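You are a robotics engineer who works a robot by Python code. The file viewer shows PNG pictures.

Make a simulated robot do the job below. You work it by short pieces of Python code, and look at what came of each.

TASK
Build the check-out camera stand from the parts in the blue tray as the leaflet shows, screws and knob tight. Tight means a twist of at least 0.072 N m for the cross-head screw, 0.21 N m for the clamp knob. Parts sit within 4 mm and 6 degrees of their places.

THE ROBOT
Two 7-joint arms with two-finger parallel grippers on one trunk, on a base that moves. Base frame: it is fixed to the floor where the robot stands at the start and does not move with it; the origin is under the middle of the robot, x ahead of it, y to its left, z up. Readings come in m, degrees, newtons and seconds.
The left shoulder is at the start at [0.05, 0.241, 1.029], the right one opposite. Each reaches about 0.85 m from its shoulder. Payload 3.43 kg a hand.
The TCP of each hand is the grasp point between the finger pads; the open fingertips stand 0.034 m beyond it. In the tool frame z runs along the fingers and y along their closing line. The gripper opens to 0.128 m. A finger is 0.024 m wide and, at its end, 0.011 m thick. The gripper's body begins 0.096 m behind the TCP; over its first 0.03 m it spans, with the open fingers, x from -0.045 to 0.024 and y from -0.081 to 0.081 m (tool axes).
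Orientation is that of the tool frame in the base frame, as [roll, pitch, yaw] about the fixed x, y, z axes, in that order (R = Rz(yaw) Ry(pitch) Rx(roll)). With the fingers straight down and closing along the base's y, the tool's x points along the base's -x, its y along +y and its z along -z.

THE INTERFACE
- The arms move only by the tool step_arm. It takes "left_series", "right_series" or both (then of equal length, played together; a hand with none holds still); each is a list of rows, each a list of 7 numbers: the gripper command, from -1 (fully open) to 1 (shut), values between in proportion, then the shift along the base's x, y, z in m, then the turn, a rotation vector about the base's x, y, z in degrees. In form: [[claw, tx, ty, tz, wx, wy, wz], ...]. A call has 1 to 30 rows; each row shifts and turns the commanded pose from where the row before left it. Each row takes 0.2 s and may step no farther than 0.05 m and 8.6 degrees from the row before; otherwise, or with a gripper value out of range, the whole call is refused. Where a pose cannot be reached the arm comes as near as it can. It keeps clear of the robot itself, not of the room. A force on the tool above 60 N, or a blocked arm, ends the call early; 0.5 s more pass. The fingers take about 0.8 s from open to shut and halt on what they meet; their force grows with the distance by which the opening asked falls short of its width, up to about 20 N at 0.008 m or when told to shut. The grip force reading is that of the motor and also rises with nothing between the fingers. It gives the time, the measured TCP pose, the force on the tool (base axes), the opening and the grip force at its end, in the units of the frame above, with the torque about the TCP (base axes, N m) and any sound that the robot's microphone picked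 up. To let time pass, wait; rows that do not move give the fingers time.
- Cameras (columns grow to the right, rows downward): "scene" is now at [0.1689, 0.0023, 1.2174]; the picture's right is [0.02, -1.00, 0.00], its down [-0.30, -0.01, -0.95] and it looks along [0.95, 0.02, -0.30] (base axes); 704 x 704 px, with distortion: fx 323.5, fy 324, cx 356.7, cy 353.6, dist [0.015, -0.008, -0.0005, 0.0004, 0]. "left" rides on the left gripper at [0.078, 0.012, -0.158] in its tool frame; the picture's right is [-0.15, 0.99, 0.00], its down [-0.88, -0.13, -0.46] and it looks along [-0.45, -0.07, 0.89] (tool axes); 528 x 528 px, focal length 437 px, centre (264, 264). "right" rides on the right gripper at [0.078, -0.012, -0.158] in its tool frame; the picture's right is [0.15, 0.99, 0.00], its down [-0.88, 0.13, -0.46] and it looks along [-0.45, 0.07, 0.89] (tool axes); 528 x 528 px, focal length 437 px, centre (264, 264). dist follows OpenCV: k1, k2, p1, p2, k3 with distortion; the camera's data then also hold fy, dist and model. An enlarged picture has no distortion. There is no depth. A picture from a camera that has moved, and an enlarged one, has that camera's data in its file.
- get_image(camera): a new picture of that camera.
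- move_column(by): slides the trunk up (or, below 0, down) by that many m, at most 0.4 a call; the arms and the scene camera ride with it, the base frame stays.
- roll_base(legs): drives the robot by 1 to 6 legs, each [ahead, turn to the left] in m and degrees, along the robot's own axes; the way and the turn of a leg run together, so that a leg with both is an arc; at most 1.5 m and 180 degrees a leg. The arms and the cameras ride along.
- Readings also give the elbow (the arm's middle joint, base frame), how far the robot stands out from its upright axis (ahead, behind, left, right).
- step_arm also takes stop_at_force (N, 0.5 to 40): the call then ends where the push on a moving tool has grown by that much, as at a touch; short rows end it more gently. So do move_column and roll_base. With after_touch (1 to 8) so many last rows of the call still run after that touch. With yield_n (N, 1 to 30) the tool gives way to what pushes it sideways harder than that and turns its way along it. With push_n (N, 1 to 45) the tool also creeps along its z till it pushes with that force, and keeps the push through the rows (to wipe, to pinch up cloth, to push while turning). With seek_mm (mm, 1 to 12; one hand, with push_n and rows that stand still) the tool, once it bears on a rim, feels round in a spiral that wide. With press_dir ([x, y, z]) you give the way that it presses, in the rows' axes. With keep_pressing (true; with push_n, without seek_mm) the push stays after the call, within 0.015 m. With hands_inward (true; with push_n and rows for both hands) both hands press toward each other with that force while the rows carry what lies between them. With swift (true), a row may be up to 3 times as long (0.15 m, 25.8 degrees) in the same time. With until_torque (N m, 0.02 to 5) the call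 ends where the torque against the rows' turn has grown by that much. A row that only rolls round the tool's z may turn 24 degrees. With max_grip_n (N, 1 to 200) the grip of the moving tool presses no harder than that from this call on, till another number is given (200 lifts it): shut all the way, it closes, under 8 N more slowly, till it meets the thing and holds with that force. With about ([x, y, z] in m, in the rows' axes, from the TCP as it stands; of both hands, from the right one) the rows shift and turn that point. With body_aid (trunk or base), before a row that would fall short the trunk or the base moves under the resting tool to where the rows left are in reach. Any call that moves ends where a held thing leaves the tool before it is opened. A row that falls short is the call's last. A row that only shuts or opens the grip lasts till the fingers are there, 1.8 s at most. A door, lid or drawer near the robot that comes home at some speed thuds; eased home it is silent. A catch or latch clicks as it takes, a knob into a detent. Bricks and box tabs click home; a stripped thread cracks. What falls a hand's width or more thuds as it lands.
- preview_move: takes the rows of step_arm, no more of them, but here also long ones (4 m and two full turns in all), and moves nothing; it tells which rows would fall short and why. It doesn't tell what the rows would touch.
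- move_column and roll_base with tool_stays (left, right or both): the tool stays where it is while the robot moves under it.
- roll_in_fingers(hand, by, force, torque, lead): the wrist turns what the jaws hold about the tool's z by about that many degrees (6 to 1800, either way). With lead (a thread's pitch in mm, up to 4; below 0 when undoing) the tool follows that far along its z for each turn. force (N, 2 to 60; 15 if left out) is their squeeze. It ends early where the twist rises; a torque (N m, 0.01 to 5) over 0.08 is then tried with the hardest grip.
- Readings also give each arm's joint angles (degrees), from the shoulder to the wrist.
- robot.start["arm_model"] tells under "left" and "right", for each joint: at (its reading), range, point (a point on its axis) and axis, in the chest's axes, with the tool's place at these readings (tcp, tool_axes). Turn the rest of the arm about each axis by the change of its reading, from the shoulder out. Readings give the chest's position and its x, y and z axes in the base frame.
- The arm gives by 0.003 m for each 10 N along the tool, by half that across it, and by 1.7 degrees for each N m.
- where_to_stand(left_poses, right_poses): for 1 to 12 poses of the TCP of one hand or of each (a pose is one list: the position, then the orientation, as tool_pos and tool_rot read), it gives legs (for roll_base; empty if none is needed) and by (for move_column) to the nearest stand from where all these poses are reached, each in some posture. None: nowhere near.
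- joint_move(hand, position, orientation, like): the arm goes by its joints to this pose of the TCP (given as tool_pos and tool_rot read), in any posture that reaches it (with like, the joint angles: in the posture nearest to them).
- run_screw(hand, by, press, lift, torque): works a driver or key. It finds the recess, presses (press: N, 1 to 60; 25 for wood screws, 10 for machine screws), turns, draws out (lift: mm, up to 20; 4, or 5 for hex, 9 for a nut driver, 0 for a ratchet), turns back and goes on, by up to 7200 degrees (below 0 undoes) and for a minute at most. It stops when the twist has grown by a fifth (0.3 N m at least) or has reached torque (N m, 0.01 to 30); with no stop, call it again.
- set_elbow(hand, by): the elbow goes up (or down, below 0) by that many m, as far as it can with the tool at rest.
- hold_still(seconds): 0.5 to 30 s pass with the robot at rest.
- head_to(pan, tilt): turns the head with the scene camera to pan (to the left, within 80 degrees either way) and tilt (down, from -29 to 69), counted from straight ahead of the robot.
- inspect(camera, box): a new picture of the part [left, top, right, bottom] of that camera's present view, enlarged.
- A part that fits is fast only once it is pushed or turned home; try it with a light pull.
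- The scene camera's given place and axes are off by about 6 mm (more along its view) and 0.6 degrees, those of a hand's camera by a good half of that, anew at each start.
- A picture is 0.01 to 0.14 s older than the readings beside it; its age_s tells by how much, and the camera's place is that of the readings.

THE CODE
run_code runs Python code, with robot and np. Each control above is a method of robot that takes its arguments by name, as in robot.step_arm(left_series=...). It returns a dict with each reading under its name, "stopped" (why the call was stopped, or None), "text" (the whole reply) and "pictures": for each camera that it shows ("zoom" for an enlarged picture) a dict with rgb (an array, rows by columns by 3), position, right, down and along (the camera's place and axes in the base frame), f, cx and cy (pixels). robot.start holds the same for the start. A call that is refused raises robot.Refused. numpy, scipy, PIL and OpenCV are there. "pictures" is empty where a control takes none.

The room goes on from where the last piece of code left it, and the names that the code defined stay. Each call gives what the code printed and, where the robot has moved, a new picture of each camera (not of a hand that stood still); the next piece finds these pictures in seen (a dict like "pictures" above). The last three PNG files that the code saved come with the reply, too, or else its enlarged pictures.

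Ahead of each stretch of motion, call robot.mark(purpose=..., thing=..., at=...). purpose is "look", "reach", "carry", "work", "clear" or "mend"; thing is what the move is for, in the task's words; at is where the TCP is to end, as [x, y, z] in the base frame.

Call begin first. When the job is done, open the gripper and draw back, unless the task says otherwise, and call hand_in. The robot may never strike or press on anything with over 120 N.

Request:
begin()

```text
The code runs in /workdir/runs/start0.
t: 0.0
left_tool_pos: [0.3978, 0.1902, 1.1729]
left_tool_rot: [-180.0, 0.0, 180.0]
left_wrist_force: [-0.5, 0.4, 0.1]
left_wrist_torque: [-0.05, 0.0, 0.03]
left_finger_gap: 0.1281
left_grasp_force: 0.0
left_joint angles: [149.2, 27.9, -110.3, 72.0, -43.2, 115.2, -134.7]
left_elbow: [0.2003, 0.3687, 1.2676]
right_tool_pos: [0.332, -0.1677, 1.0945]
right_tool_rot: [179.9, 0.1, -180.0]
right_wrist_force: [0.7, -0.4, 0.6]
right_wrist_torque: [-0.01, 0.06, -0.02]
right_finger_gap: 0.1281
right_grasp_force: 0.1
right_joint angles: [129.0, 38.7, -79.7, 100.7, -50.1, 115.2, -105.8]
right_elbow: [0.2465, -0.4197, 1.1928]
trunk travel left (down, up): [-0.2, 0.201]
robot x, y, heading: [0.0012, -0.0017, 0.1]
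stands out: [0.445, 0.28, 0.442, 0.485]
chest position: [-0.0006, -0.0001, 1.0284]
chest axes: [[1.0, 0.0, 0.0], [0.0, 1.0, 0.0], [0.0, 0.0, 1.0]]
head pan, tilt: [1.3, 17.6]
at 0 s; pictures: scene, right, left
```

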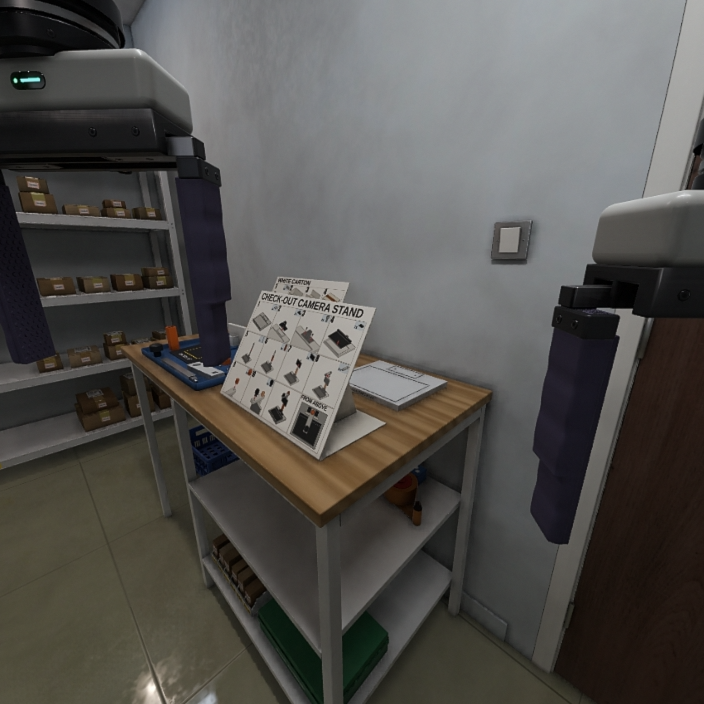

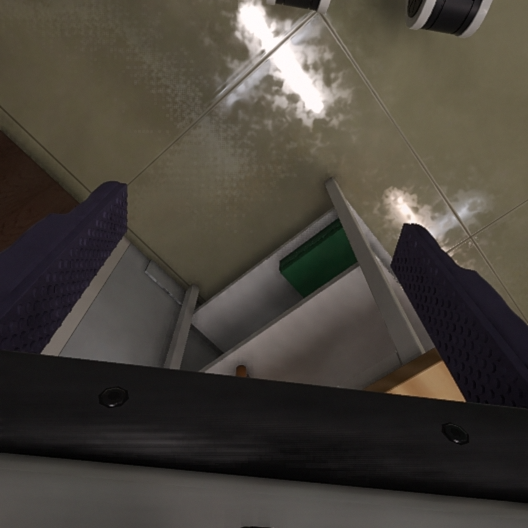

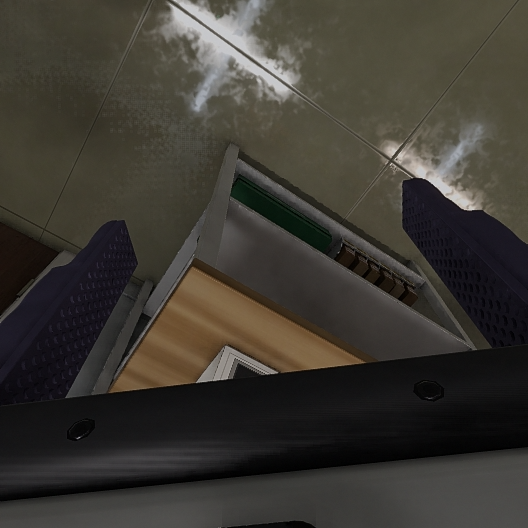

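```python
from PIL import Image
print(robot.start.keys())
r=robot.inspect(camera="scene", box=[210,275,390,465])
z=r["pictures"]["zoom"]; print({k:v for k,v in z.items() if k!='rgb'}, z['rgb'].shape)
Image.fromarray(z['rgb']).save("a.png")
r=robot.inspect(camera="scene", box=[115,300,255,420])
Image.fromarray(r["pictures"]["zoom"]['rgb']).save("b.png")
print({k:v for k,v in robot.start['pictures']['scene'].items() if k!='rgb'})
print(robot.start['arm_model'])
```

```text
dict_keys(['stopped', 'text', 't', 'left_tool_pos', 'left_tool_rot', 'left_wrist_force', 'left_wrist_torque', 'left_finger_gap', 'left_grasp_force', 'left_joint angles', 'left_elbow', 'right_tool_pos', 'right_tool_rot', 'right_wrist_force', 'right_wrist_torque', 'right_finger_gap', 'right_grasp_force', 'right_joint angles', 'right_elbow', 'trunk travel left (down, up)', 'robot x, y, heading', 'stands out', 'chest position', 'chest axes', 'head pan, tilt', 'pictures', 'arm_model'])
{'position': array([0.1689, 0.0023, 1.2174]), 'right': array([ 0.023 , -0.9997,  0.    ]), 'down': array([-0.3019, -0.0069, -0.9533]), 'along': array([ 0.953 ,  0.0219, -0.302 ]), 'f': 1202.2, 'cx': 562.1, 'cy': 291.0, 'age_s': 0.024} (704, 704, 3)
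{'position': array([0.1689, 0.0023, 1.2174]), 'right': array([ 0.023 , -0.9997,  0.    ]), 'down': array([-0.3019, -0.0069, -0.9533]), 'along': array([ 0.953 ,  0.0219, -0.302 ]), 'f': 323.5, 'cx': 356.7, 'cy': 353.6, 'fy': 324.0, 'dist': array([ 0.015 , -0.008 , -0.0005,  0.0004,  0.    ]), 'model': 'radial', 'age_s': 0.024}
{'left': {'at': [149.22, 27.91, -110.26, 71.97, -43.19, 115.16, -134.69], 'range': [[-66.0, 170.0], [-23.0, 147.0], [-147.0, 147.0], [2.0, 144.0], [-164.0, 164.0], [-115.0, 115.0], [-172.0, 172.0]], 'point': [[0.05, 0.1768, 0.0], [0.05, 0.2412, 0.0], [0.0921, 0.2847, 0.0706], [0.2006, 0.3697, 0.2393], [0.2671, 0.322, 0.2934], [0.397, 0.1907, 0.3801], [0.397, 0.1907, 0.3251]], 'axis': [[0.0, -1.0, 0.0], [-0.8591, 0.0, 0.5118], [-0.4523, -0.4682, -0.7591], [0.723, 0.3059, -0.6194], [-0.6366, 0.6434, -0.4252], [0.7109, 0.7033, 0.0001], [-0.0001, 0.0, 1.0]], 'slides': [False, False, False, False, False, False, False], 'tcp': [0.397, 0.1907, 0.1441], 'tool_axes': [[-1.0, 0.0, -0.0001], [0.0, 1.0, 0.0], [0.0001, 0.0, -1.0]]}, 'right': {'at': [128.95, 38.67, -79.7, 100.68, -50.13, 115.16, -105.81], 'range': [[-66.0, 170.0], [-23.0, 147.0], [-147.0, 147.0], [2.0, 144.0], [-164.0, 164.0], [-115.0, 115.0], [-172.0, 172.0]], 'point': [[0.05, -0.1767, 0.0], [0.05, -0.2411, 0.0], [0.1065, -0.2993, 0.0456], [0.2455, -0.4195, 0.1627], [0.2825, -0.3454, 0.2151], [0.3329, -0.1677, 0.3019], [0.3329, -0.1677, 0.2469]], 'axis': [[0.0, -1.0, 0.0], [0.6287, 0.0, -0.7777], [0.6072, -0.6249, 0.4908], [-0.7054, -0.1397, 0.6949], [0.2469, 0.8706, 0.4256], [-0.9621, 0.2725, 0.0006], [-0.0004, 0.0006, -1.0]], 'slides': [False, False, False, False, False, False, False], 'tcp': [0.3328, -0.1676, 0.0659], 'tool_axes': [[-1.0, 0.0001, 0.0004], [0.0001, 1.0, 0.0006], [-0.0004, 0.0006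, -1.0]]}}
at 0 s; pictures: a.png, b.png
```

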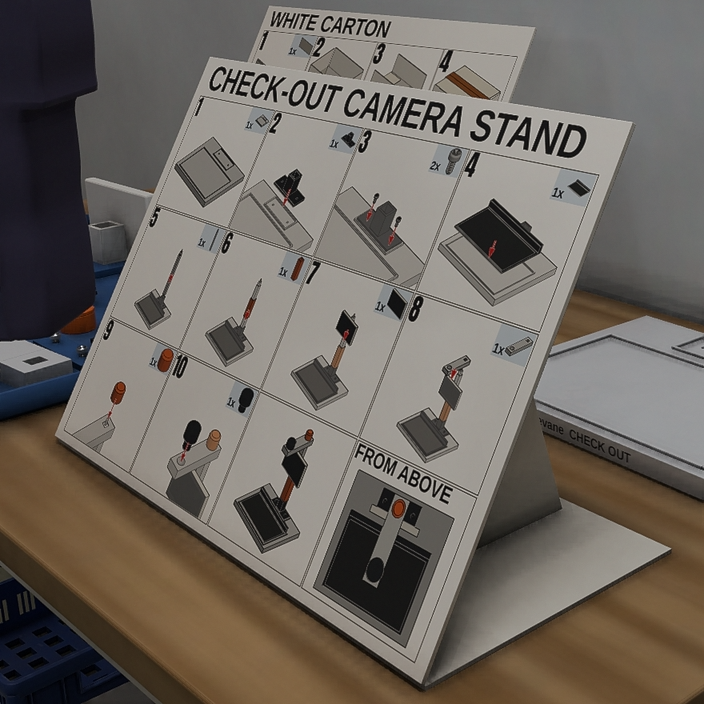

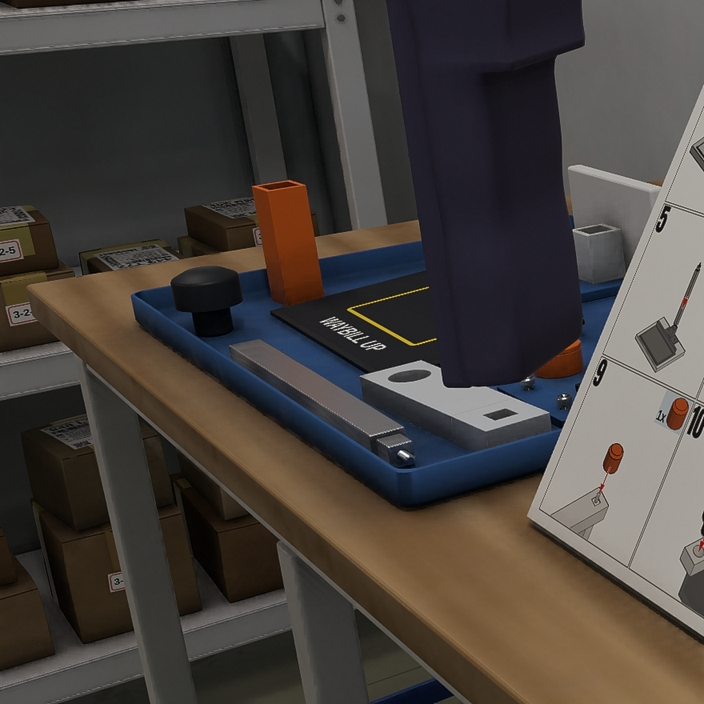

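```python
def zoom(cam, box, name):
    r=robot.inspect(camera=cam, box=box)
    z=r["pictures"]["zoom"]
    Image.fromarray(z['rgb']).save(name)
    return z
zoom("scene",[240,295,310,365],"a.png")
zoom("scene",[290,305,370,385],"b.png")
zoom("scene",[220,345,320,445],"c.png")
```

```text
at 0 s; pictures: a.png, b.png, c.png
```

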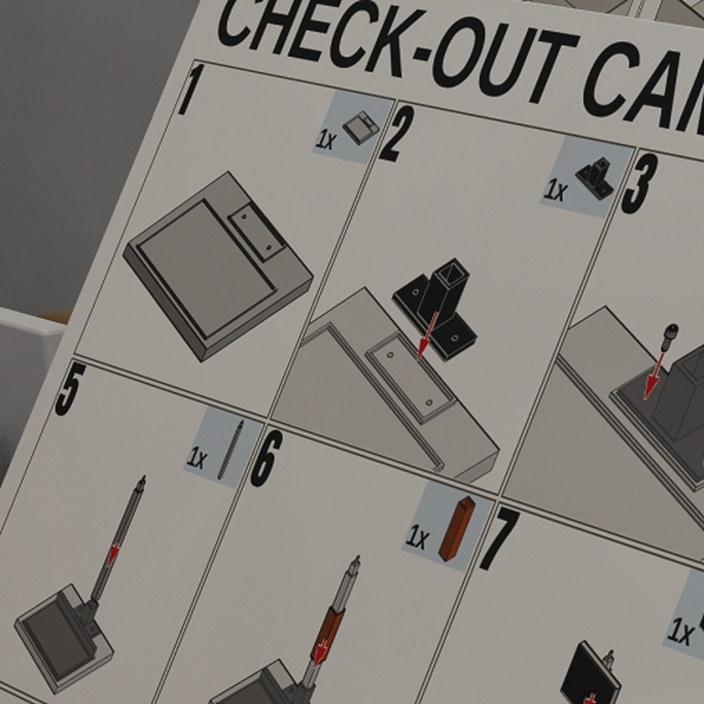

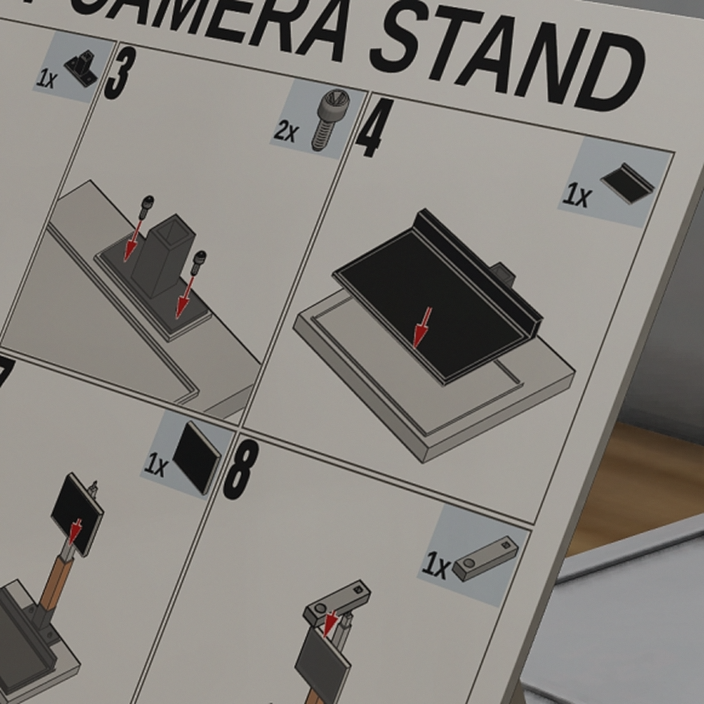

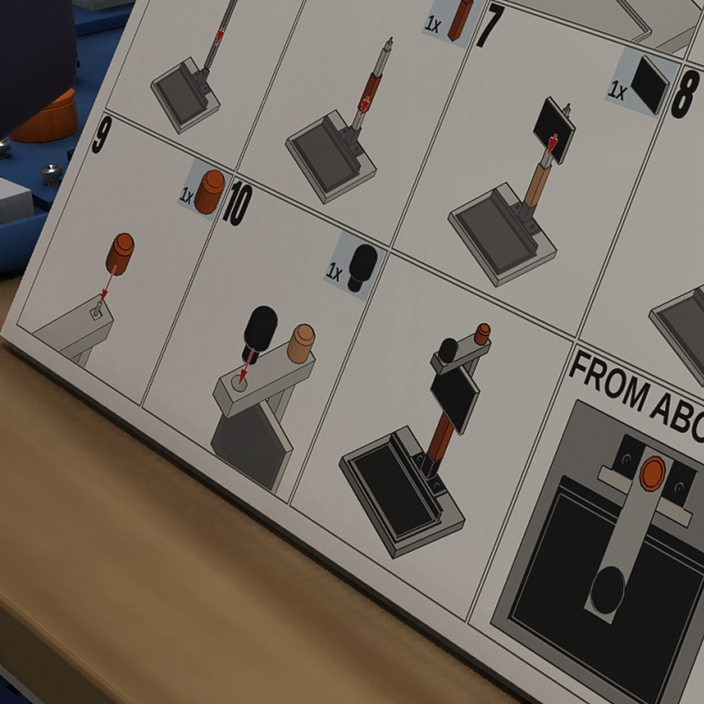

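```python
import cv2
from scipy.spatial.transform import Rotation as Rot
np.set_printoptions(precision=4, suppress=True)
def ray(p, u, v):
    if p.get('dist') is not None and 'dist' in p:
        K=np.array([[p['f'],0,p['cx']],[0,p.get('fy',p['f']),p['cy']],[0,0,1]])
        x,y=cv2.undistortPoints(np.array([[[u,v]]],float),K,np.array(p['dist'],float))[0,0]
    else:
        x=(u-p['cx'])/p['f']; y=(v-p['cy'])/p['f']
    d=np.array(p['along'])+x*np.array(p['right'])+y*np.array(p['down'])
    return np.array(p['position'],float), d/np.linalg.norm(d)
def onz(p,u,v,z):
    o,d=ray(p,u,v); return o+d*(z-o[2])/d[2]
def proj(p,X):
    X=np.array(X,float)-np.array(p['position'])
    c=np.array([X@np.array(p['right']),X@np.array(p['down']),X@np.array(p['along'])])
    if 'dist' in p and p['dist'] is not None:
        K=np.array([[p['f'],0,p['cx']],[0,p.get('fy',p['f']),p['cy']],[0,0,1]])
        return cv2.projectPoints(c.reshape(1,3),np.zeros(3),np.zeros(3),K,np.array(p['dist'],float))[0].ravel()
    return np.array([p['cx']+p['f']*c[0]/c[2], p['cy']+p['f']*c[1]/c[2]])
def tri(obs):
    A=np.zeros((3,3));b=np.zeros(3)
    for p,u,v in obs:
        o,d=ray(p,u,v);M=np.eye(3)-np.outer(d,d);A+=M;b+=M@o
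    X=np.linalg.solve(A,b)
    res=[np.linalg.norm(np.cross(X-ray(p,u,v)[0],ray(p,u,v)[1])) for p,u,v in obs]
    return X,np.array(res)
S0=robot.start['pictures']['scene'];L0=robot.start['pictures']['left'];R0=robot.start['pictures']['right']
print('corner',tri([(S0,320,514),(L0,194,259),(R0,437,349)]))
print('leg',onz(S0,455,614,0),onz(S0,207,587,0),onz(S0,167,517,0), onz(L0,232,146,0), onz(R0,331,179,0),onz(R0,193,288,0))
for z in (0.8,0.85,0.9):
    print(z,[onz(S0,u,v,z) for u,v in [(320,514),(492,391),(121,346),(320,459),(221,392),(385,423),(398,405),(447,381),(380,360),(196,386),(142,350)]])
Image.fromarray(S0['rgb']).resize((1408,1408),Image.LANCZOS).save("a.png")
zoom("scene",[340,340,460,430],"b.png")
```

```text
corner (array([0.5527, 0.0723, 0.8376]), array([0.0093, 0.0075, 0.0026]))
leg [ 0.9913 -0.3241  0.    ] [1.066 0.592 0.   ] [1.3978 0.941  0.    ] [0.5834 0.0668 0.    ] [0.5867 0.0683 0.    ] [ 1.0148 -0.3046  0.    ]
0.8 [array([0.6017, 0.0734, 0.8   ]), array([ 1.1093, -0.3988,  0.8   ]), array([1.5751, 1.1158, 0.8   ]), array([0.7504, 0.093 , 0.8   ]), array([1.0821, 0.4446, 0.8   ]), array([ 0.9032, -0.0529,  0.8   ]), array([ 1.0053, -0.096 ,  0.8   ]), array([ 1.1879, -0.2785,  0.8   ]), array([ 1.4031, -0.063 ,  0.8   ]), array([1.1268, 0.5451, 0.8   ]), array([1.5157, 0.9792, 0.8   ])]
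0.85 [array([0.5499, 0.0649, 0.85  ]), array([ 0.9966, -0.3508,  0.85  ]), array([1.4066, 0.9824, 0.85  ]), array([0.6807, 0.0822, 0.85  ]), array([0.9727, 0.3917, 0.85  ]), array([ 0.8153, -0.0463,  0.85  ]), array([ 0.9051, -0.0842,  0.85  ]), array([ 1.0658, -0.2448,  0.85  ]), array([ 1.2553, -0.0552,  0.85  ]), array([1.012 , 0.4801, 0.85  ]), array([1.3543, 0.8622, 0.85  ])]
0.9 [array([0.498 , 0.0564, 0.9   ]), array([ 0.884 , -0.3027,  0.9   ]), array([1.2382, 0.849 , 0.9   ]), array([0.6111, 0.0713, 0.9   ]), array([0.8634, 0.3387, 0.9   ]), array([ 0.7273, -0.0397,  0.9   ]), array([ 0.8049, -0.0725,  0.9   ]), array([ 0.9438, -0.2112,  0.9   ]), array([ 1.1074, -0.0474,  0.9   ]), array([0.8973, 0.4151, 0.9   ]), array([1.193 , 0.7452, 0.9   ])]
at 0 s; pictures: a.png, b.png
```

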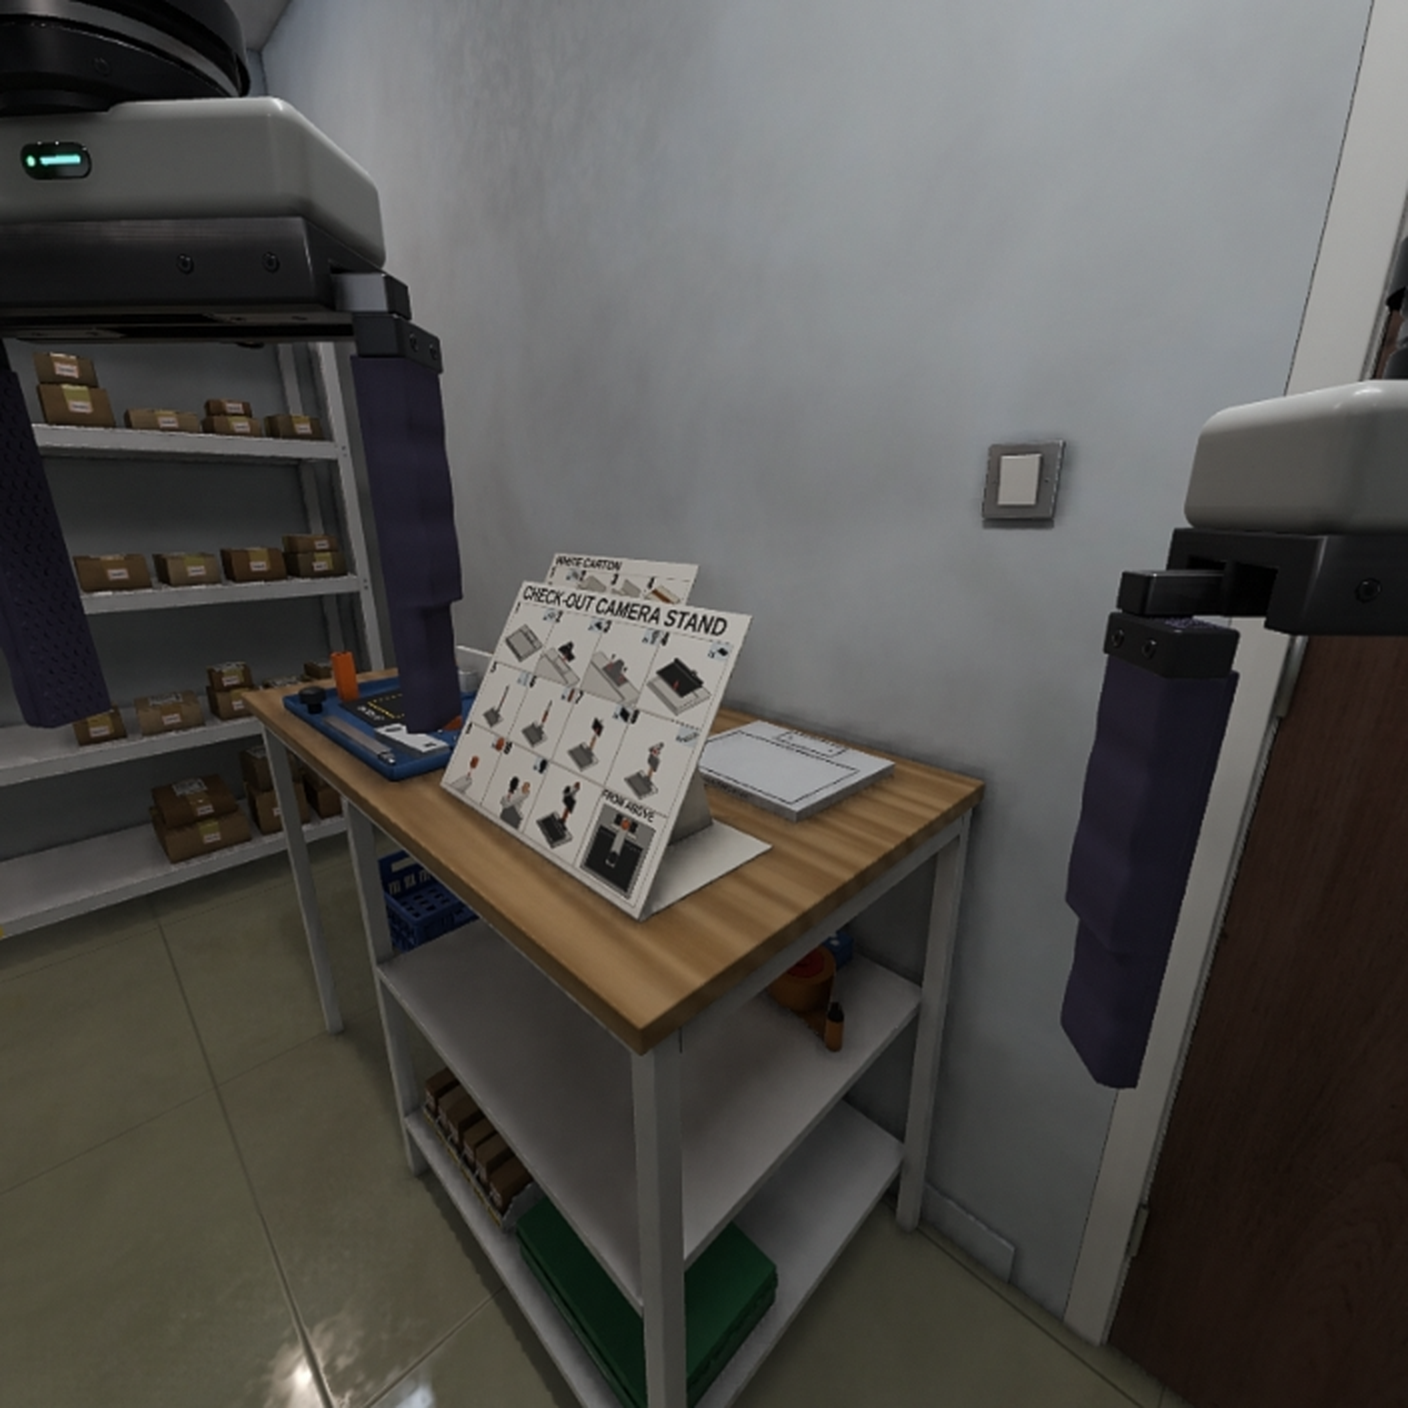

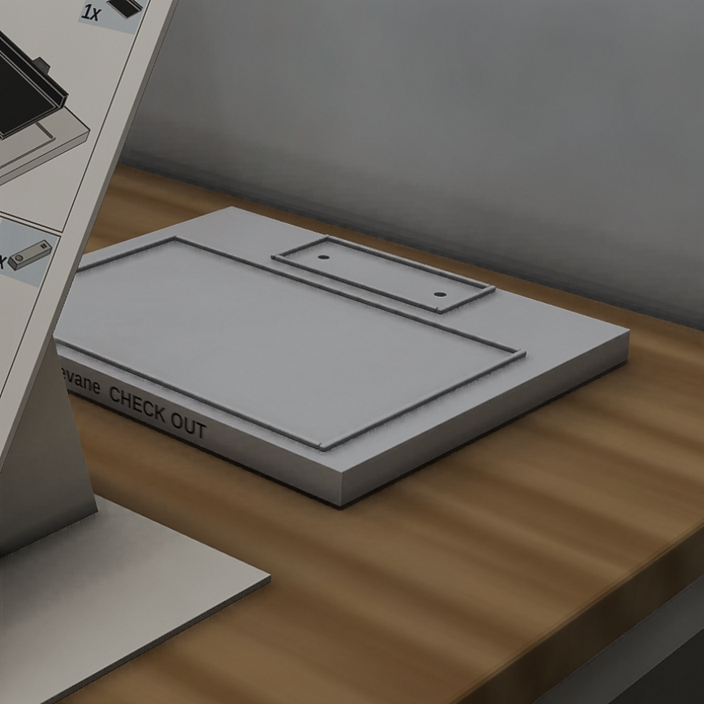

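```python
robot.mark(purpose="look", thing="floor in front of the table and the blue tray", at=[0.398,0.19,1.173])
r=robot.head_to(pan=55, tilt=35)
print(r['text'])
```

```text
t: 1.6
left_tool_pos: [0.3978, 0.1902, 1.1729]
left_tool_rot: [-180.0, 0.0, 180.0]
left_wrist_force: [0.0, 0.2, -0.3]
left_wrist_torque: [-0.03, 0.02, -0.02]
left_finger_gap: 0.1281
left_grasp_force: 0.0
left_joint angles: [149.2, 27.9, -110.3, 72.0, -43.2, 115.2, -134.7]
left_elbow: [0.2003, 0.3687, 1.2676]
right_tool_pos: [0.332, -0.1677, 1.0945]
right_tool_rot: [179.9, 0.1, -180.0]
right_wrist_force: [0.6, 0.2, 0.5]
right_wrist_torque: [0.01, 0.0, -0.01]
right_finger_gap: 0.1281
right_grasp_force: 0.0
right_joint angles: [129.0, 38.7, -79.7, 100.7, -50.1, 115.2, -105.8]
right_elbow: [0.2465, -0.4197, 1.1928]
trunk travel left (down, up): [-0.2, 0.201]
robot x, y, heading: [0.0012, -0.0017, 0.1]
stands out: [0.445, 0.28, 0.442, 0.485]
chest position: [-0.0006, -0.0001, 1.0284]
chest axes: [[1.0, 0.0, 0.0], [0.0, 1.0, 0.0], [0.0, 0.0, 1.0]]
head pan, tilt: [55.0, 35.1]
at 2 s; pictures: scene
```

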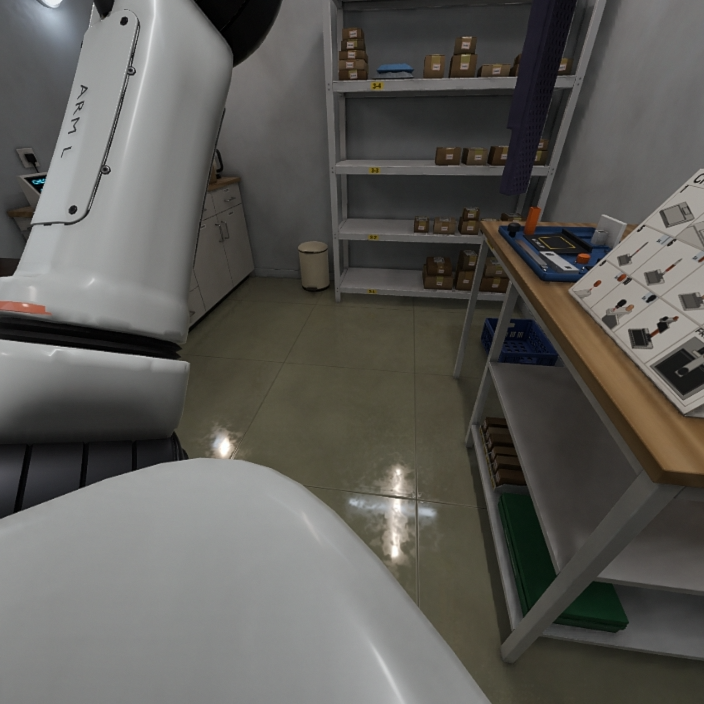

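```python
S1=seen['scene']
print({k:v for k,v in S1.items() if k!='rgb'})
zoom("scene",[490,185,640,305],"a.png")
for uv in [(335,303),(255,275),(190,330),(456,378),(507,662),(466,447)]:
    print(uv,onz(S1,*uv,0))
print('corner',tri([(S0,320,514),(L0,194,259),(R0,437,349),(S1,662,472)]))
print('far corner',tri([(S0,121,346),(S1,480,221)]))
for z in (0.83,0.84,0.85): print(onz(S1,662,472,z),onz(S1,480,221,z))
C=np.array([0.56,0.067]);ea=np.array([np.cos(np.radians(47)),np.sin(np.radians(47))]);eb=np.array([ea[1],-ea[0]])
def T(a,b,z): return np.array([*(C+a*ea+b*eb),z])
def iT(X): return np.array([(X[:2]-C)@ea,(X[:2]-C)@eb,X[2]])
for hand in ('left','right'):
  for yaw in (47+180,-43+180, 2+180):
    r=robot.where_to_stand(**{hand+'_poses':[[*T(0.265,0.56,0.90),180,0,yaw],[*T(0.265,0.56,1.15),180,0,yaw]]})
    print(hand,yaw,r['text'])
```

```text
{'position': array([0.1233, 0.076 , 1.1879]), 'right': array([ 0.8188, -0.574 ,  0.    ]), 'down': array([-0.3297, -0.4703, -0.8186]), 'along': array([ 0.4699,  0.6703, -0.5744]), 'f': 323.5, 'cx': 356.7, 'cy': 353.6, 'fy': 324.0, 'dist': array([ 0.015 , -0.008 , -0.0005,  0.0004,  0.    ]), 'model': 'radial', 'age_s': 0.05}
(335, 303) [1.3639 2.1564 0.    ]
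(255, 275) [1.0475 3.1198 0.    ]
(190, 330) [0.2919 2.3807 0.    ]
(456, 378) [1.4233 0.9334 0.    ]
(507, 662) [0.5948 0.0411 0.    ]
(466, 447) [1.0781 0.5771 0.    ]
corner (array([0.5485, 0.0686, 0.8471]), array([0.0046, 0.0129, 0.0049, 0.0101]))
far corner (array([1.3808, 0.9617, 0.8571]), array([0.0006, 0.0006]))
[0.5818 0.0604 0.83  ] [1.4815 1.0324 0.83  ]
[0.569  0.0608 0.84  ] [1.4436 1.0057 0.84  ]
[0.5562 0.0613 0.85  ] [1.4056 0.979  0.85  ]
left 227 legs: [[0.0, -32.0], [0.7075, 0.0], [0.0, 17.0]]
by: 0.2
left 137 legs: [[0.0, -32.0], [0.7075, 0.0], [0.0, 17.0]]
by: 0.2
left 182 legs: [[0.0, -32.0], [0.7075, 0.0], [0.0, 17.0]]
by: 0.2
right 227 legs: [[0.0, -29.7], [0.6047, 0.0], [0.0, 89.7]]
by: 0.2
right 137 legs: [[0.0, -29.7], [0.6047, 0.0], [0.0, 89.7]]
by: 0.2
right 182 legs: [[0.0, -29.7], [0.6047, 0.0], [0.0, 89.7]]
by: 0.2
at 2 s; pictures: scene, a.png
```

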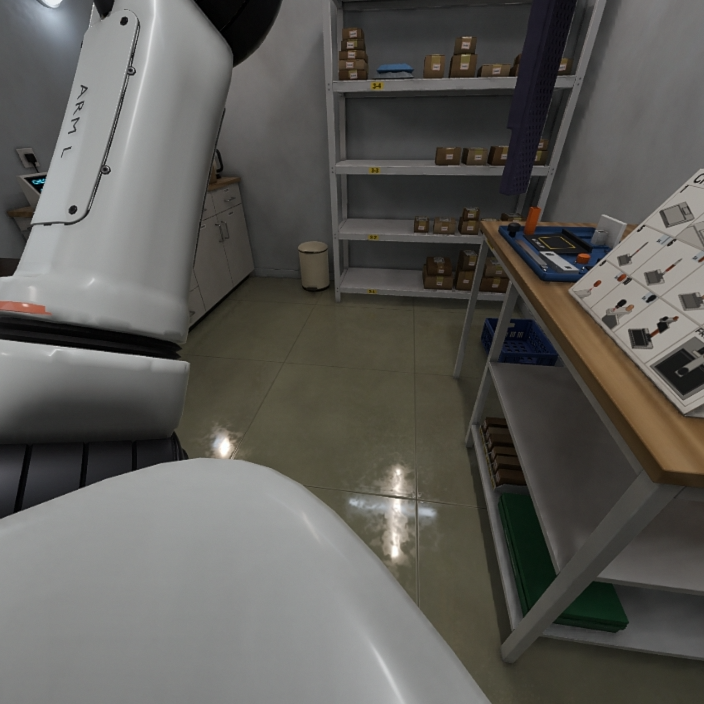

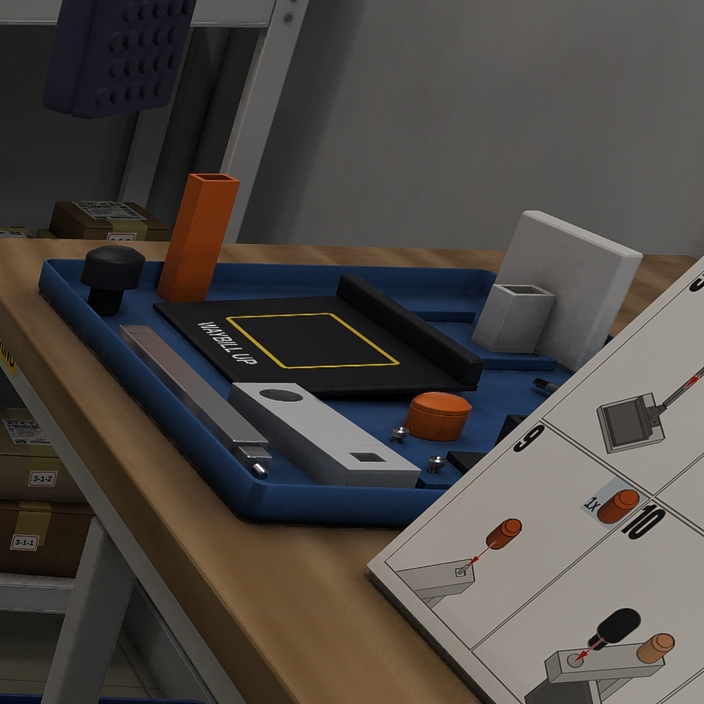

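```python
C=np.array([0.552,0.064])
robot.mark(purpose="reach", thing="parts in the blue tray", at=[*T(0.75,-0.05,1.3)])
r=robot.move_column(by=0.2)
r=robot.roll_base(legs=[[0,60],[0.95,0],[0.27,-103]])
print(r['text'])
r=robot.head_to(pan=0,tilt=45)
x,y,h=r['robot x, y, heading'];print(iT(np.array([x,y,0])),h)
```

```text
t: 16.7
left_tool_pos: [1.1221, 0.7362, 1.3728]
left_tool_rot: [180.0, 0.0, 137.4]
left_wrist_force: [1.5, 0.5, 0.7]
left_wrist_torque: [-0.01, 0.01, -0.01]
left_finger_gap: 0.1281
left_grasp_force: 0.1
left_joint angles: [149.2, 27.9, -110.3, 71.8, -43.2, 115.2, -134.8]
left_elbow: [1.1009, 0.9999, 1.4678]
right_tool_pos: [0.832, 0.5164, 1.2949]
right_tool_rot: [180.0, 0.0, 137.4]
right_wrist_force: [-1.0, 0.1, -0.3]
right_wrist_torque: [0.0, -0.03, 0.03]
right_finger_gap: 0.1281
right_grasp_force: 0.0
right_joint angles: [129.0, 38.7, -79.6, 100.7, -50.1, 115.2, -105.8]
right_elbow: [0.5981, 0.3886, 1.3949]
trunk travel left (down, up): [-0.4, 0.001]
robot x, y, heading: [0.7049, 0.8654, -42.4]
stands out: [0.445, 0.28, 0.442, 0.485]
chest position: [0.7016, 0.8642, 1.2284]
chest axes: [[0.7365, -0.6764, 0.0], [0.6764, 0.7365, -0.0001], [0.0001, 0.0001, 1.0]]
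head pan, tilt: [55.0, 35.1]
cut short: leg 3
[ 0.6904 -0.4347  0.    ] -42.4
at 18 s; pictures: scene, right, left
```

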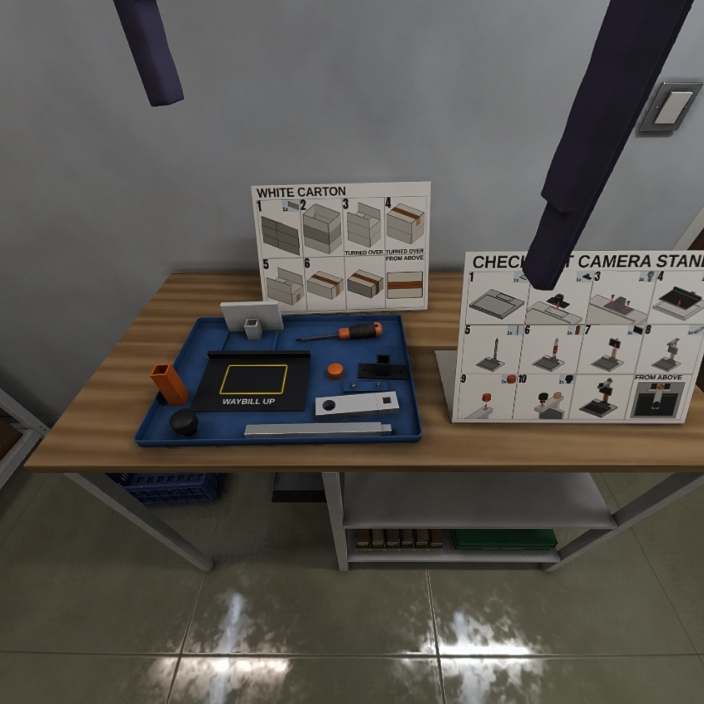

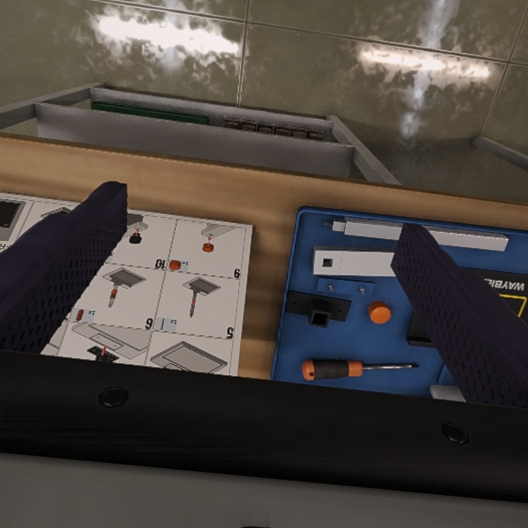

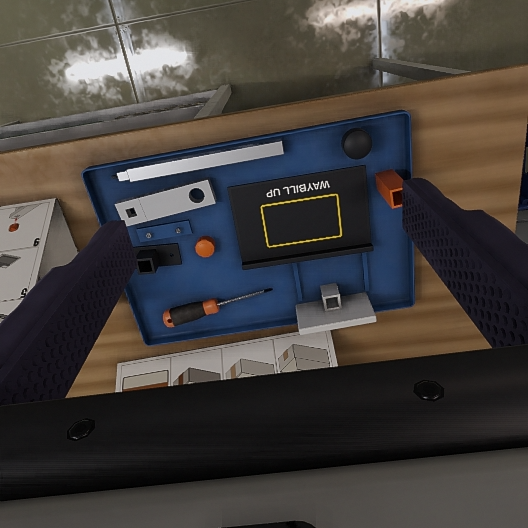

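```python
S2=seen['scene'];L2=seen['left'];R2=seen['right']
print(r['text'])
zS_a=zoom("scene",[450,245,704,430],"a.png")
zS_b=zoom("scene",[285,310,425,450],"b.png")
zS_c=zoom("scene",[135,290,315,450],"c.png")
```

```text
t: 18.4
left_tool_pos: [1.122, 0.7358, 1.3727]
left_tool_rot: [180.0, 0.0, 137.4]
left_wrist_force: [0.3, -0.6, -0.2]
left_wrist_torque: [-0.04, 0.03, -0.01]
left_finger_gap: 0.1281
left_grasp_force: 0.0
left_joint angles: [149.2, 27.9, -110.3, 71.8, -43.2, 115.2, -134.8]
left_elbow: [1.1009, 0.9999, 1.4678]
right_tool_pos: [0.8318, 0.5162, 1.2949]
right_tool_rot: [180.0, 0.0, 137.4]
right_wrist_force: [-0.6, -0.4, 0.1]
right_wrist_torque: [-0.02, -0.01, -0.03]
right_finger_gap: 0.1281
right_grasp_force: 0.1
right_joint angles: [129.0, 38.7, -79.6, 100.7, -50.1, 115.2, -105.8]
right_elbow: [0.5981, 0.3886, 1.3949]
trunk travel left (down, up): [-0.4, 0.001]
robot x, y, heading: [0.7049, 0.8654, -42.4]
stands out: [0.445, 0.28, 0.442, 0.485]
chest position: [0.7015, 0.8641, 1.2284]
chest axes: [[0.7364, -0.6766, 0.0], [0.6766, 0.7364, 0.0], [0.0, 0.0, 1.0]]
head pan, tilt: [-0.1, 45.0]
at 18 s; pictures: a.png, b.png, c.png
```

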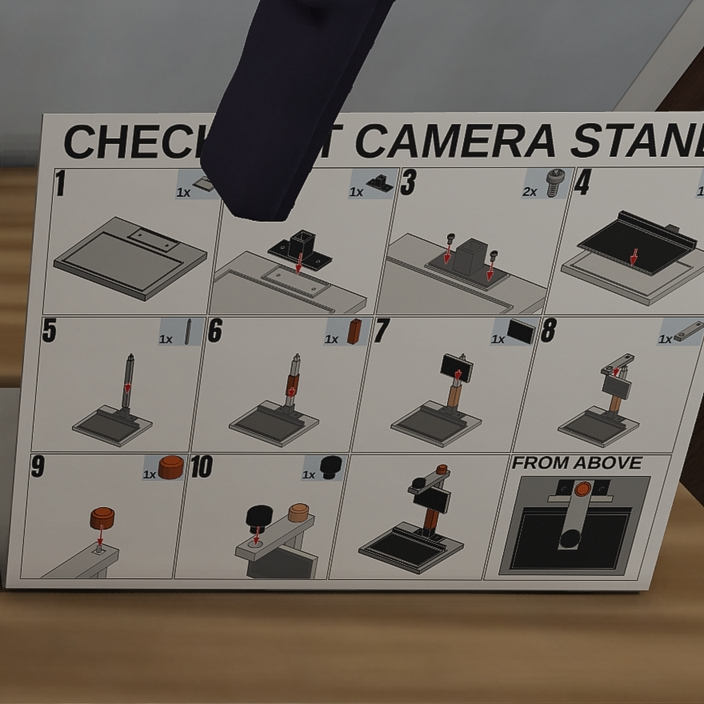

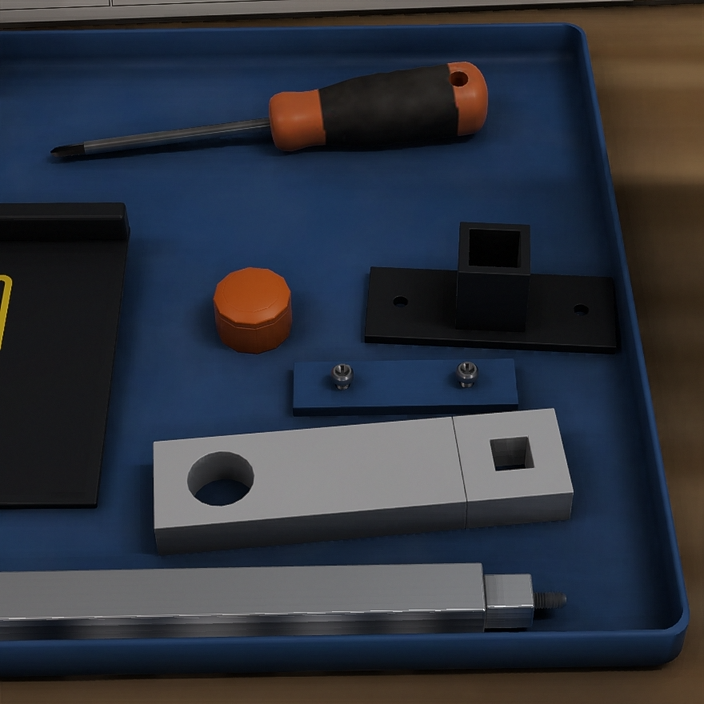

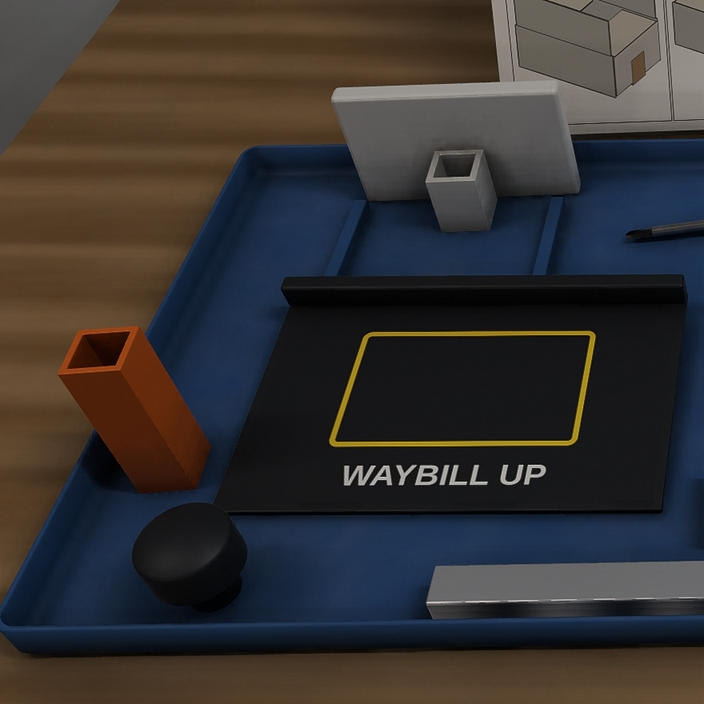

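```python
zL_a=zoom("left",[100,150,290,340],"a.png")
zL_b=zoom("left",[225,115,435,345],"b.png")
zR_a=zoom("right",[270,205,460,395],"c.png")
```

```text
at 18 s; pictures: a.png, b.png, c.png
```

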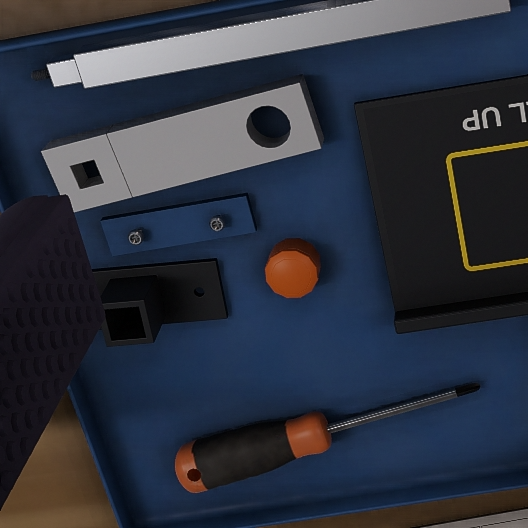

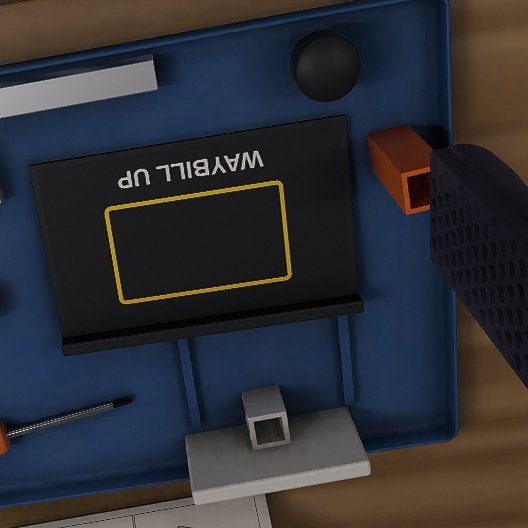

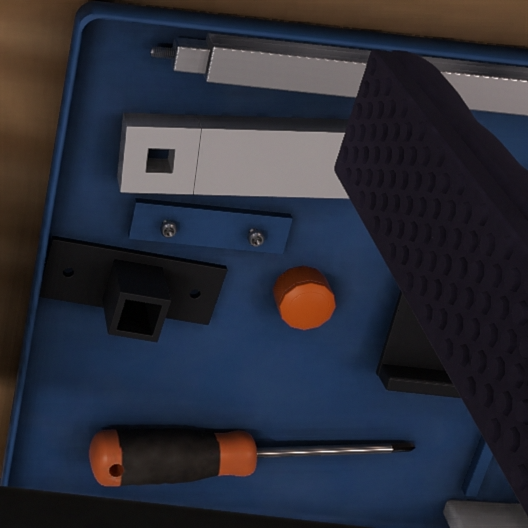

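```python
import time
def t3(name,*obs):
    X,res=tri(list(obs)); print(f"{name:22s}",iT(X),res*1000); return X
t3('screwL',(zS_b,342,371),(zL_a,217,224),(zR_a,256,239))
t3('screwR',(zS_b,467,368),(zL_a,135,238),(zR_a,169,230))
t3('knob top',(zS_b,253,294),(zL_a,291,273),(zR_a,306,305))
t3('sock top',(zS_b,495,247),(zL_a,126,325),(zR_a,137,318))
t3('sock holeL',(zS_b,400,301),(zL_a,199,292),(zR_a,195,294))
t3('sock holeR',(zS_b,581,309),(zR_a,68,272))
t3('arm sq',(zS_b,512,453),(zL_a,87,175),(zR_a,160,161))
t3('arm round',(zS_b,220,479),(zL_a,269,127))
t3('drv tip',(zS_b,52,153),(zL_a,481,386),(zR_a,416,446))
t3('drv neck',(zS_b,270,125),(zL_a,330,430),(zR_a,257,453))
t3('drv end',(zS_b,489,97),(zL_a,176,467),(zR_a,90,457))
t3('stud tip',(zS_b,567,599),(zL_a,31,75),(zR_a,151,52))
t3('post shoulder',(zS_b,482,564),(zL_a,83,88),(zR_a,207,81))
t3('post end',(zS_c,435,566),(zL_b,158,90))
t3('plat FL',(zS_c,215,510),(zL_b,346,115))
t3('plat FR',(zS_c,663,510),(zL_b,30,166))
t3('plat BL top',(zS_c,284,277),(zL_b,363,311))
t3('plat BR top',(zS_c,685,275),(zL_b,63,355))
t3('collar top',(zS_c,455,165),(zL_b,270,431))
t3('screen TL back',(zS_c,333,88),(zL_b,371,474))
t3('screen TR back',(zS_c,557,82),(zL_b,194,504))
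t3('sleeve top FR',(zS_c,122,371),(zL_b,402,173))
t3('sleeve top BR',(zS_c,139,327),(zL_b,408,214))
t3('cam top',(zS_c,185,540),(zL_b,326,66))
zB=None
def s0(u,v): return (340+u*120/704, 340-15+v*120/704)
for nm,uv in dict(FR=(342,472),BR=(629,329),BL=(231,207),h1=(323,257),h2=(440,294)).items():
    print(nm,iT(onz(S0,*s0(*uv),0.868)))
print('wall',iT(onz(S0,506,640,0)),iT(onz(S0,533,662,0)),iT(onz(S0,553,673,0)),iT(onz(S0,492,391,0.85)),iT(onz(S2,171,273,0.85)),iT(onz(S2,24,465,0.85)))
print('leaflet top',t3('lf TL',(S0,262,291),(S2,465,252)),t3('lf BL',(S0,221,392),(S2,452,421)),t3('lf BR',(S0,320,459),(S2,684,422)))
```

```text
screwL                 [0.7086 0.138  0.8664] [10.4391  5.4323  5.4677]
screwR                 [0.6587 0.1389 0.868 ] [10.758   5.5507  5.6411]
knob top               [0.7463 0.1736 0.8718] [10.6001  5.8769  5.1757]
sock top               [0.647  0.1832 0.8921] [11.2098  5.7866  5.8805]
sock holeL             [0.6852 0.1832 0.859 ] [11.0365  5.6098  5.8717]
sock holeR             [0.6062 0.1556 0.891 ] [5.9375 5.9375]
arm sq                 [0.6433 0.095  0.8718] [10.6086  5.1443  5.9396]
arm round              [0.7493 0.0924 0.849 ] [5.1284 5.1284]
drv tip                [0.8475 0.2746 0.8578] [12.092   6.3348  6.1078]
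drv neck               [0.747  0.2884 0.865 ] [12.9902  6.4404  6.9661]
drv end                [0.6441 0.2981 0.874 ] [12.5913  6.757   6.4193]
stud tip               [0.6266 0.0356 0.8659] [10.3828  4.9778  6.066 ]
post shoulder          [0.6567 0.0444 0.8744] [10.1028  4.6784  5.9322]
post end               [0.8975 0.0442 0.8548] [4.8303 4.8303]
plat FL                [1.0236 0.0845 0.8397] [6.7166 6.7166]
plat FR                [0.7993 0.0912 0.8325] [6.0433 6.0433]
plat BL top            [1.0255 0.2233 0.8672] [6.6171 6.6171]
plat BR top            [0.8009 0.2314 0.8615] [6.8602 6.8602]
collar top             [0.9496 0.3139 0.8732] [7.5991 7.5991]
screen TL back         [1.0171 0.3336 0.9164] [7.2905 7.2905]
screen TR back         [0.885  0.3439 0.9138] [6.895 6.895]
sleeve top FR          [1.0397 0.1001 0.9281] [6.1667 6.1667]
sleeve top BR          [1.0431 0.1277 0.9283] [6.2308 6.2308]
cam top                [1.004  0.0385 0.8828] [6.1214 6.1214]
FR [0.1089 0.3286 0.868 ]
BR [0.1027 0.5459 0.868 ]
BL [0.3578 0.5511 0.868 ]
h1 [0.2692 0.5224 0.868 ]
h2 [0.194  0.5209 0.868 ]
wall [-0.1432  0.6295  0.    ] [-0.2265  0.6266  0.    ] [-0.2793  0.6388  0.    ] [-0.0001  0.6081  0.85  ] [1.2536 0.579  0.85  ] [ 1.2524 -0.0298  0.85  ]
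lf TL                  [0.5099 0.2238 1.1099] [2.4103 2.4103]
lf BL                  [0.5094 0.07   0.8528] [8.9296 8.9296]
lf BR                  [0.0852 0.0634 0.8606] [6.9692 6.9692]
leaflet top [1.0635 0.2843 1.1099] [0.9506 0.3888 0.8528] [0.6564 0.0831 0.8606]
at 18 s; pictures: none, as the robot has not moved
```

```python
print({k:v for k,v in S2.items() if k!='rgb'})
for uv in [(300,8),(410,18),(445,33),(485,28),(492,0),(275,3),(328,8)]:
    print(uv,onz(R0,*uv,0.0),onz(R0,*uv,0.06))
print('S2 bottom',iT(onz(S2,356,703,0)))
def onb(p,u,v,b):
    o,d=ray(p,u,v); ob=iT(o)[1]; db=d[:2]@eb
    return o+d*(b-ob)/db
t3('switch',(S0,510,240),(S2,673,107))
print(iT(onb(S0,510,240,0.635)))
print('door frame',iT(onb(S0,600,400,0.635)),iT(onb(S0,640,300,0.635)))
# gripper housing width from S0
def onx(p,u,v,x):
    o,d=ray(p,u,v); return o+d*(x-o[0])/d[0]
for uv in [(192,128),(190,98),(165,112),(170,140),(205,140),(220,168),(215,365),(140,52)]:
    print(uv,onx(S0,*uv,0.3978+0.024)-np.array([0.3978,0.1902,1.1729]),onx(S0,*uv,0.3978-0.024)-np.array([0.3978,0.1902,1.1729]))
r=robot.preview_move(right_series=[[0,0.1,-0.1,-0.3,0,0,0]]);print(r)
Image.fromarray(R0['rgb'][:150,200:]).resize((328*3,450),Image.LANCZOS).save('a.png')
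```

```text
{'position': array([0.8154, 0.7596, 1.372 ]), 'right': array([-0.6778, -0.7353,  0.    ]), 'down': array([-0.5203,  0.4796, -0.7066]), 'along': array([ 0.5196, -0.4789, -0.7076]), 'f': 323.5, 'cx': 356.7, 'cy': 353.6, 'fy': 324.0, 'dist': array([ 0.015 , -0.008 , -0.0005,  0.0004,  0.    ]), 'model': 'radial', 'age_s': 0.05}
(300, 8) [ 0.1741 -0.1009  0.    ] [ 0.1781 -0.1047  0.06  ]
(410, 18) [0.1552 0.1751 0.    ] [0.16   0.1581 0.06  ]
(445, 33) [ 0.1743  0.2727 -0.    ] [0.1782 0.251  0.06  ]
(485, 28) [0.1488 0.3688 0.    ] [0.154  0.3426 0.06  ]
(492, 0) [0.0884 0.3632 0.    ] [0.0964 0.3372 0.06  ]
(275, 3) [ 0.1726 -0.1638  0.    ] [ 0.1766 -0.1646  0.06  ]
(328, 8) [ 0.164  -0.0323  0.    ] [ 0.1684 -0.0394  0.06  ]
S2 bottom [ 0.6906 -0.331   0.    ]
switch                 [0.0045 0.6034 1.2449] [3.9843 3.9843]
[0.0168 0.635  1.2419]
door frame [-0.2309  0.635   0.8915] [-0.2543  0.635   1.1212]
(192, 128) [ 0.024  -0.0708  0.123 ] [-0.024  -0.093   0.1081]
(190, 98) [ 0.024  -0.0721  0.1399] [-0.024  -0.0941  0.1218]
(165, 112) [ 0.024  -0.054   0.1322] [-0.024  -0.0794  0.1156]
(170, 140) [ 0.024  -0.0546  0.116 ] [-0.024  -0.0799  0.1025]
(205, 140) [ 0.024  -0.0787  0.1159] [-0.024  -0.0994  0.1024]
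(220, 168) [ 0.024  -0.0867  0.0991] [-0.024  -0.1059  0.0887]
(215, 365) [ 0.024  -0.0635 -0.0465] [-0.024  -0.0871 -0.0292]
(140, 52) [ 0.024  -0.0436  0.1649] [-0.024 -0.071  0.142]
{'stopped': None, 'text': 'every row is in reach', 'every row is in reach': '', 'pictures': {}}
at 18 s; pictures: scene, a.png
```

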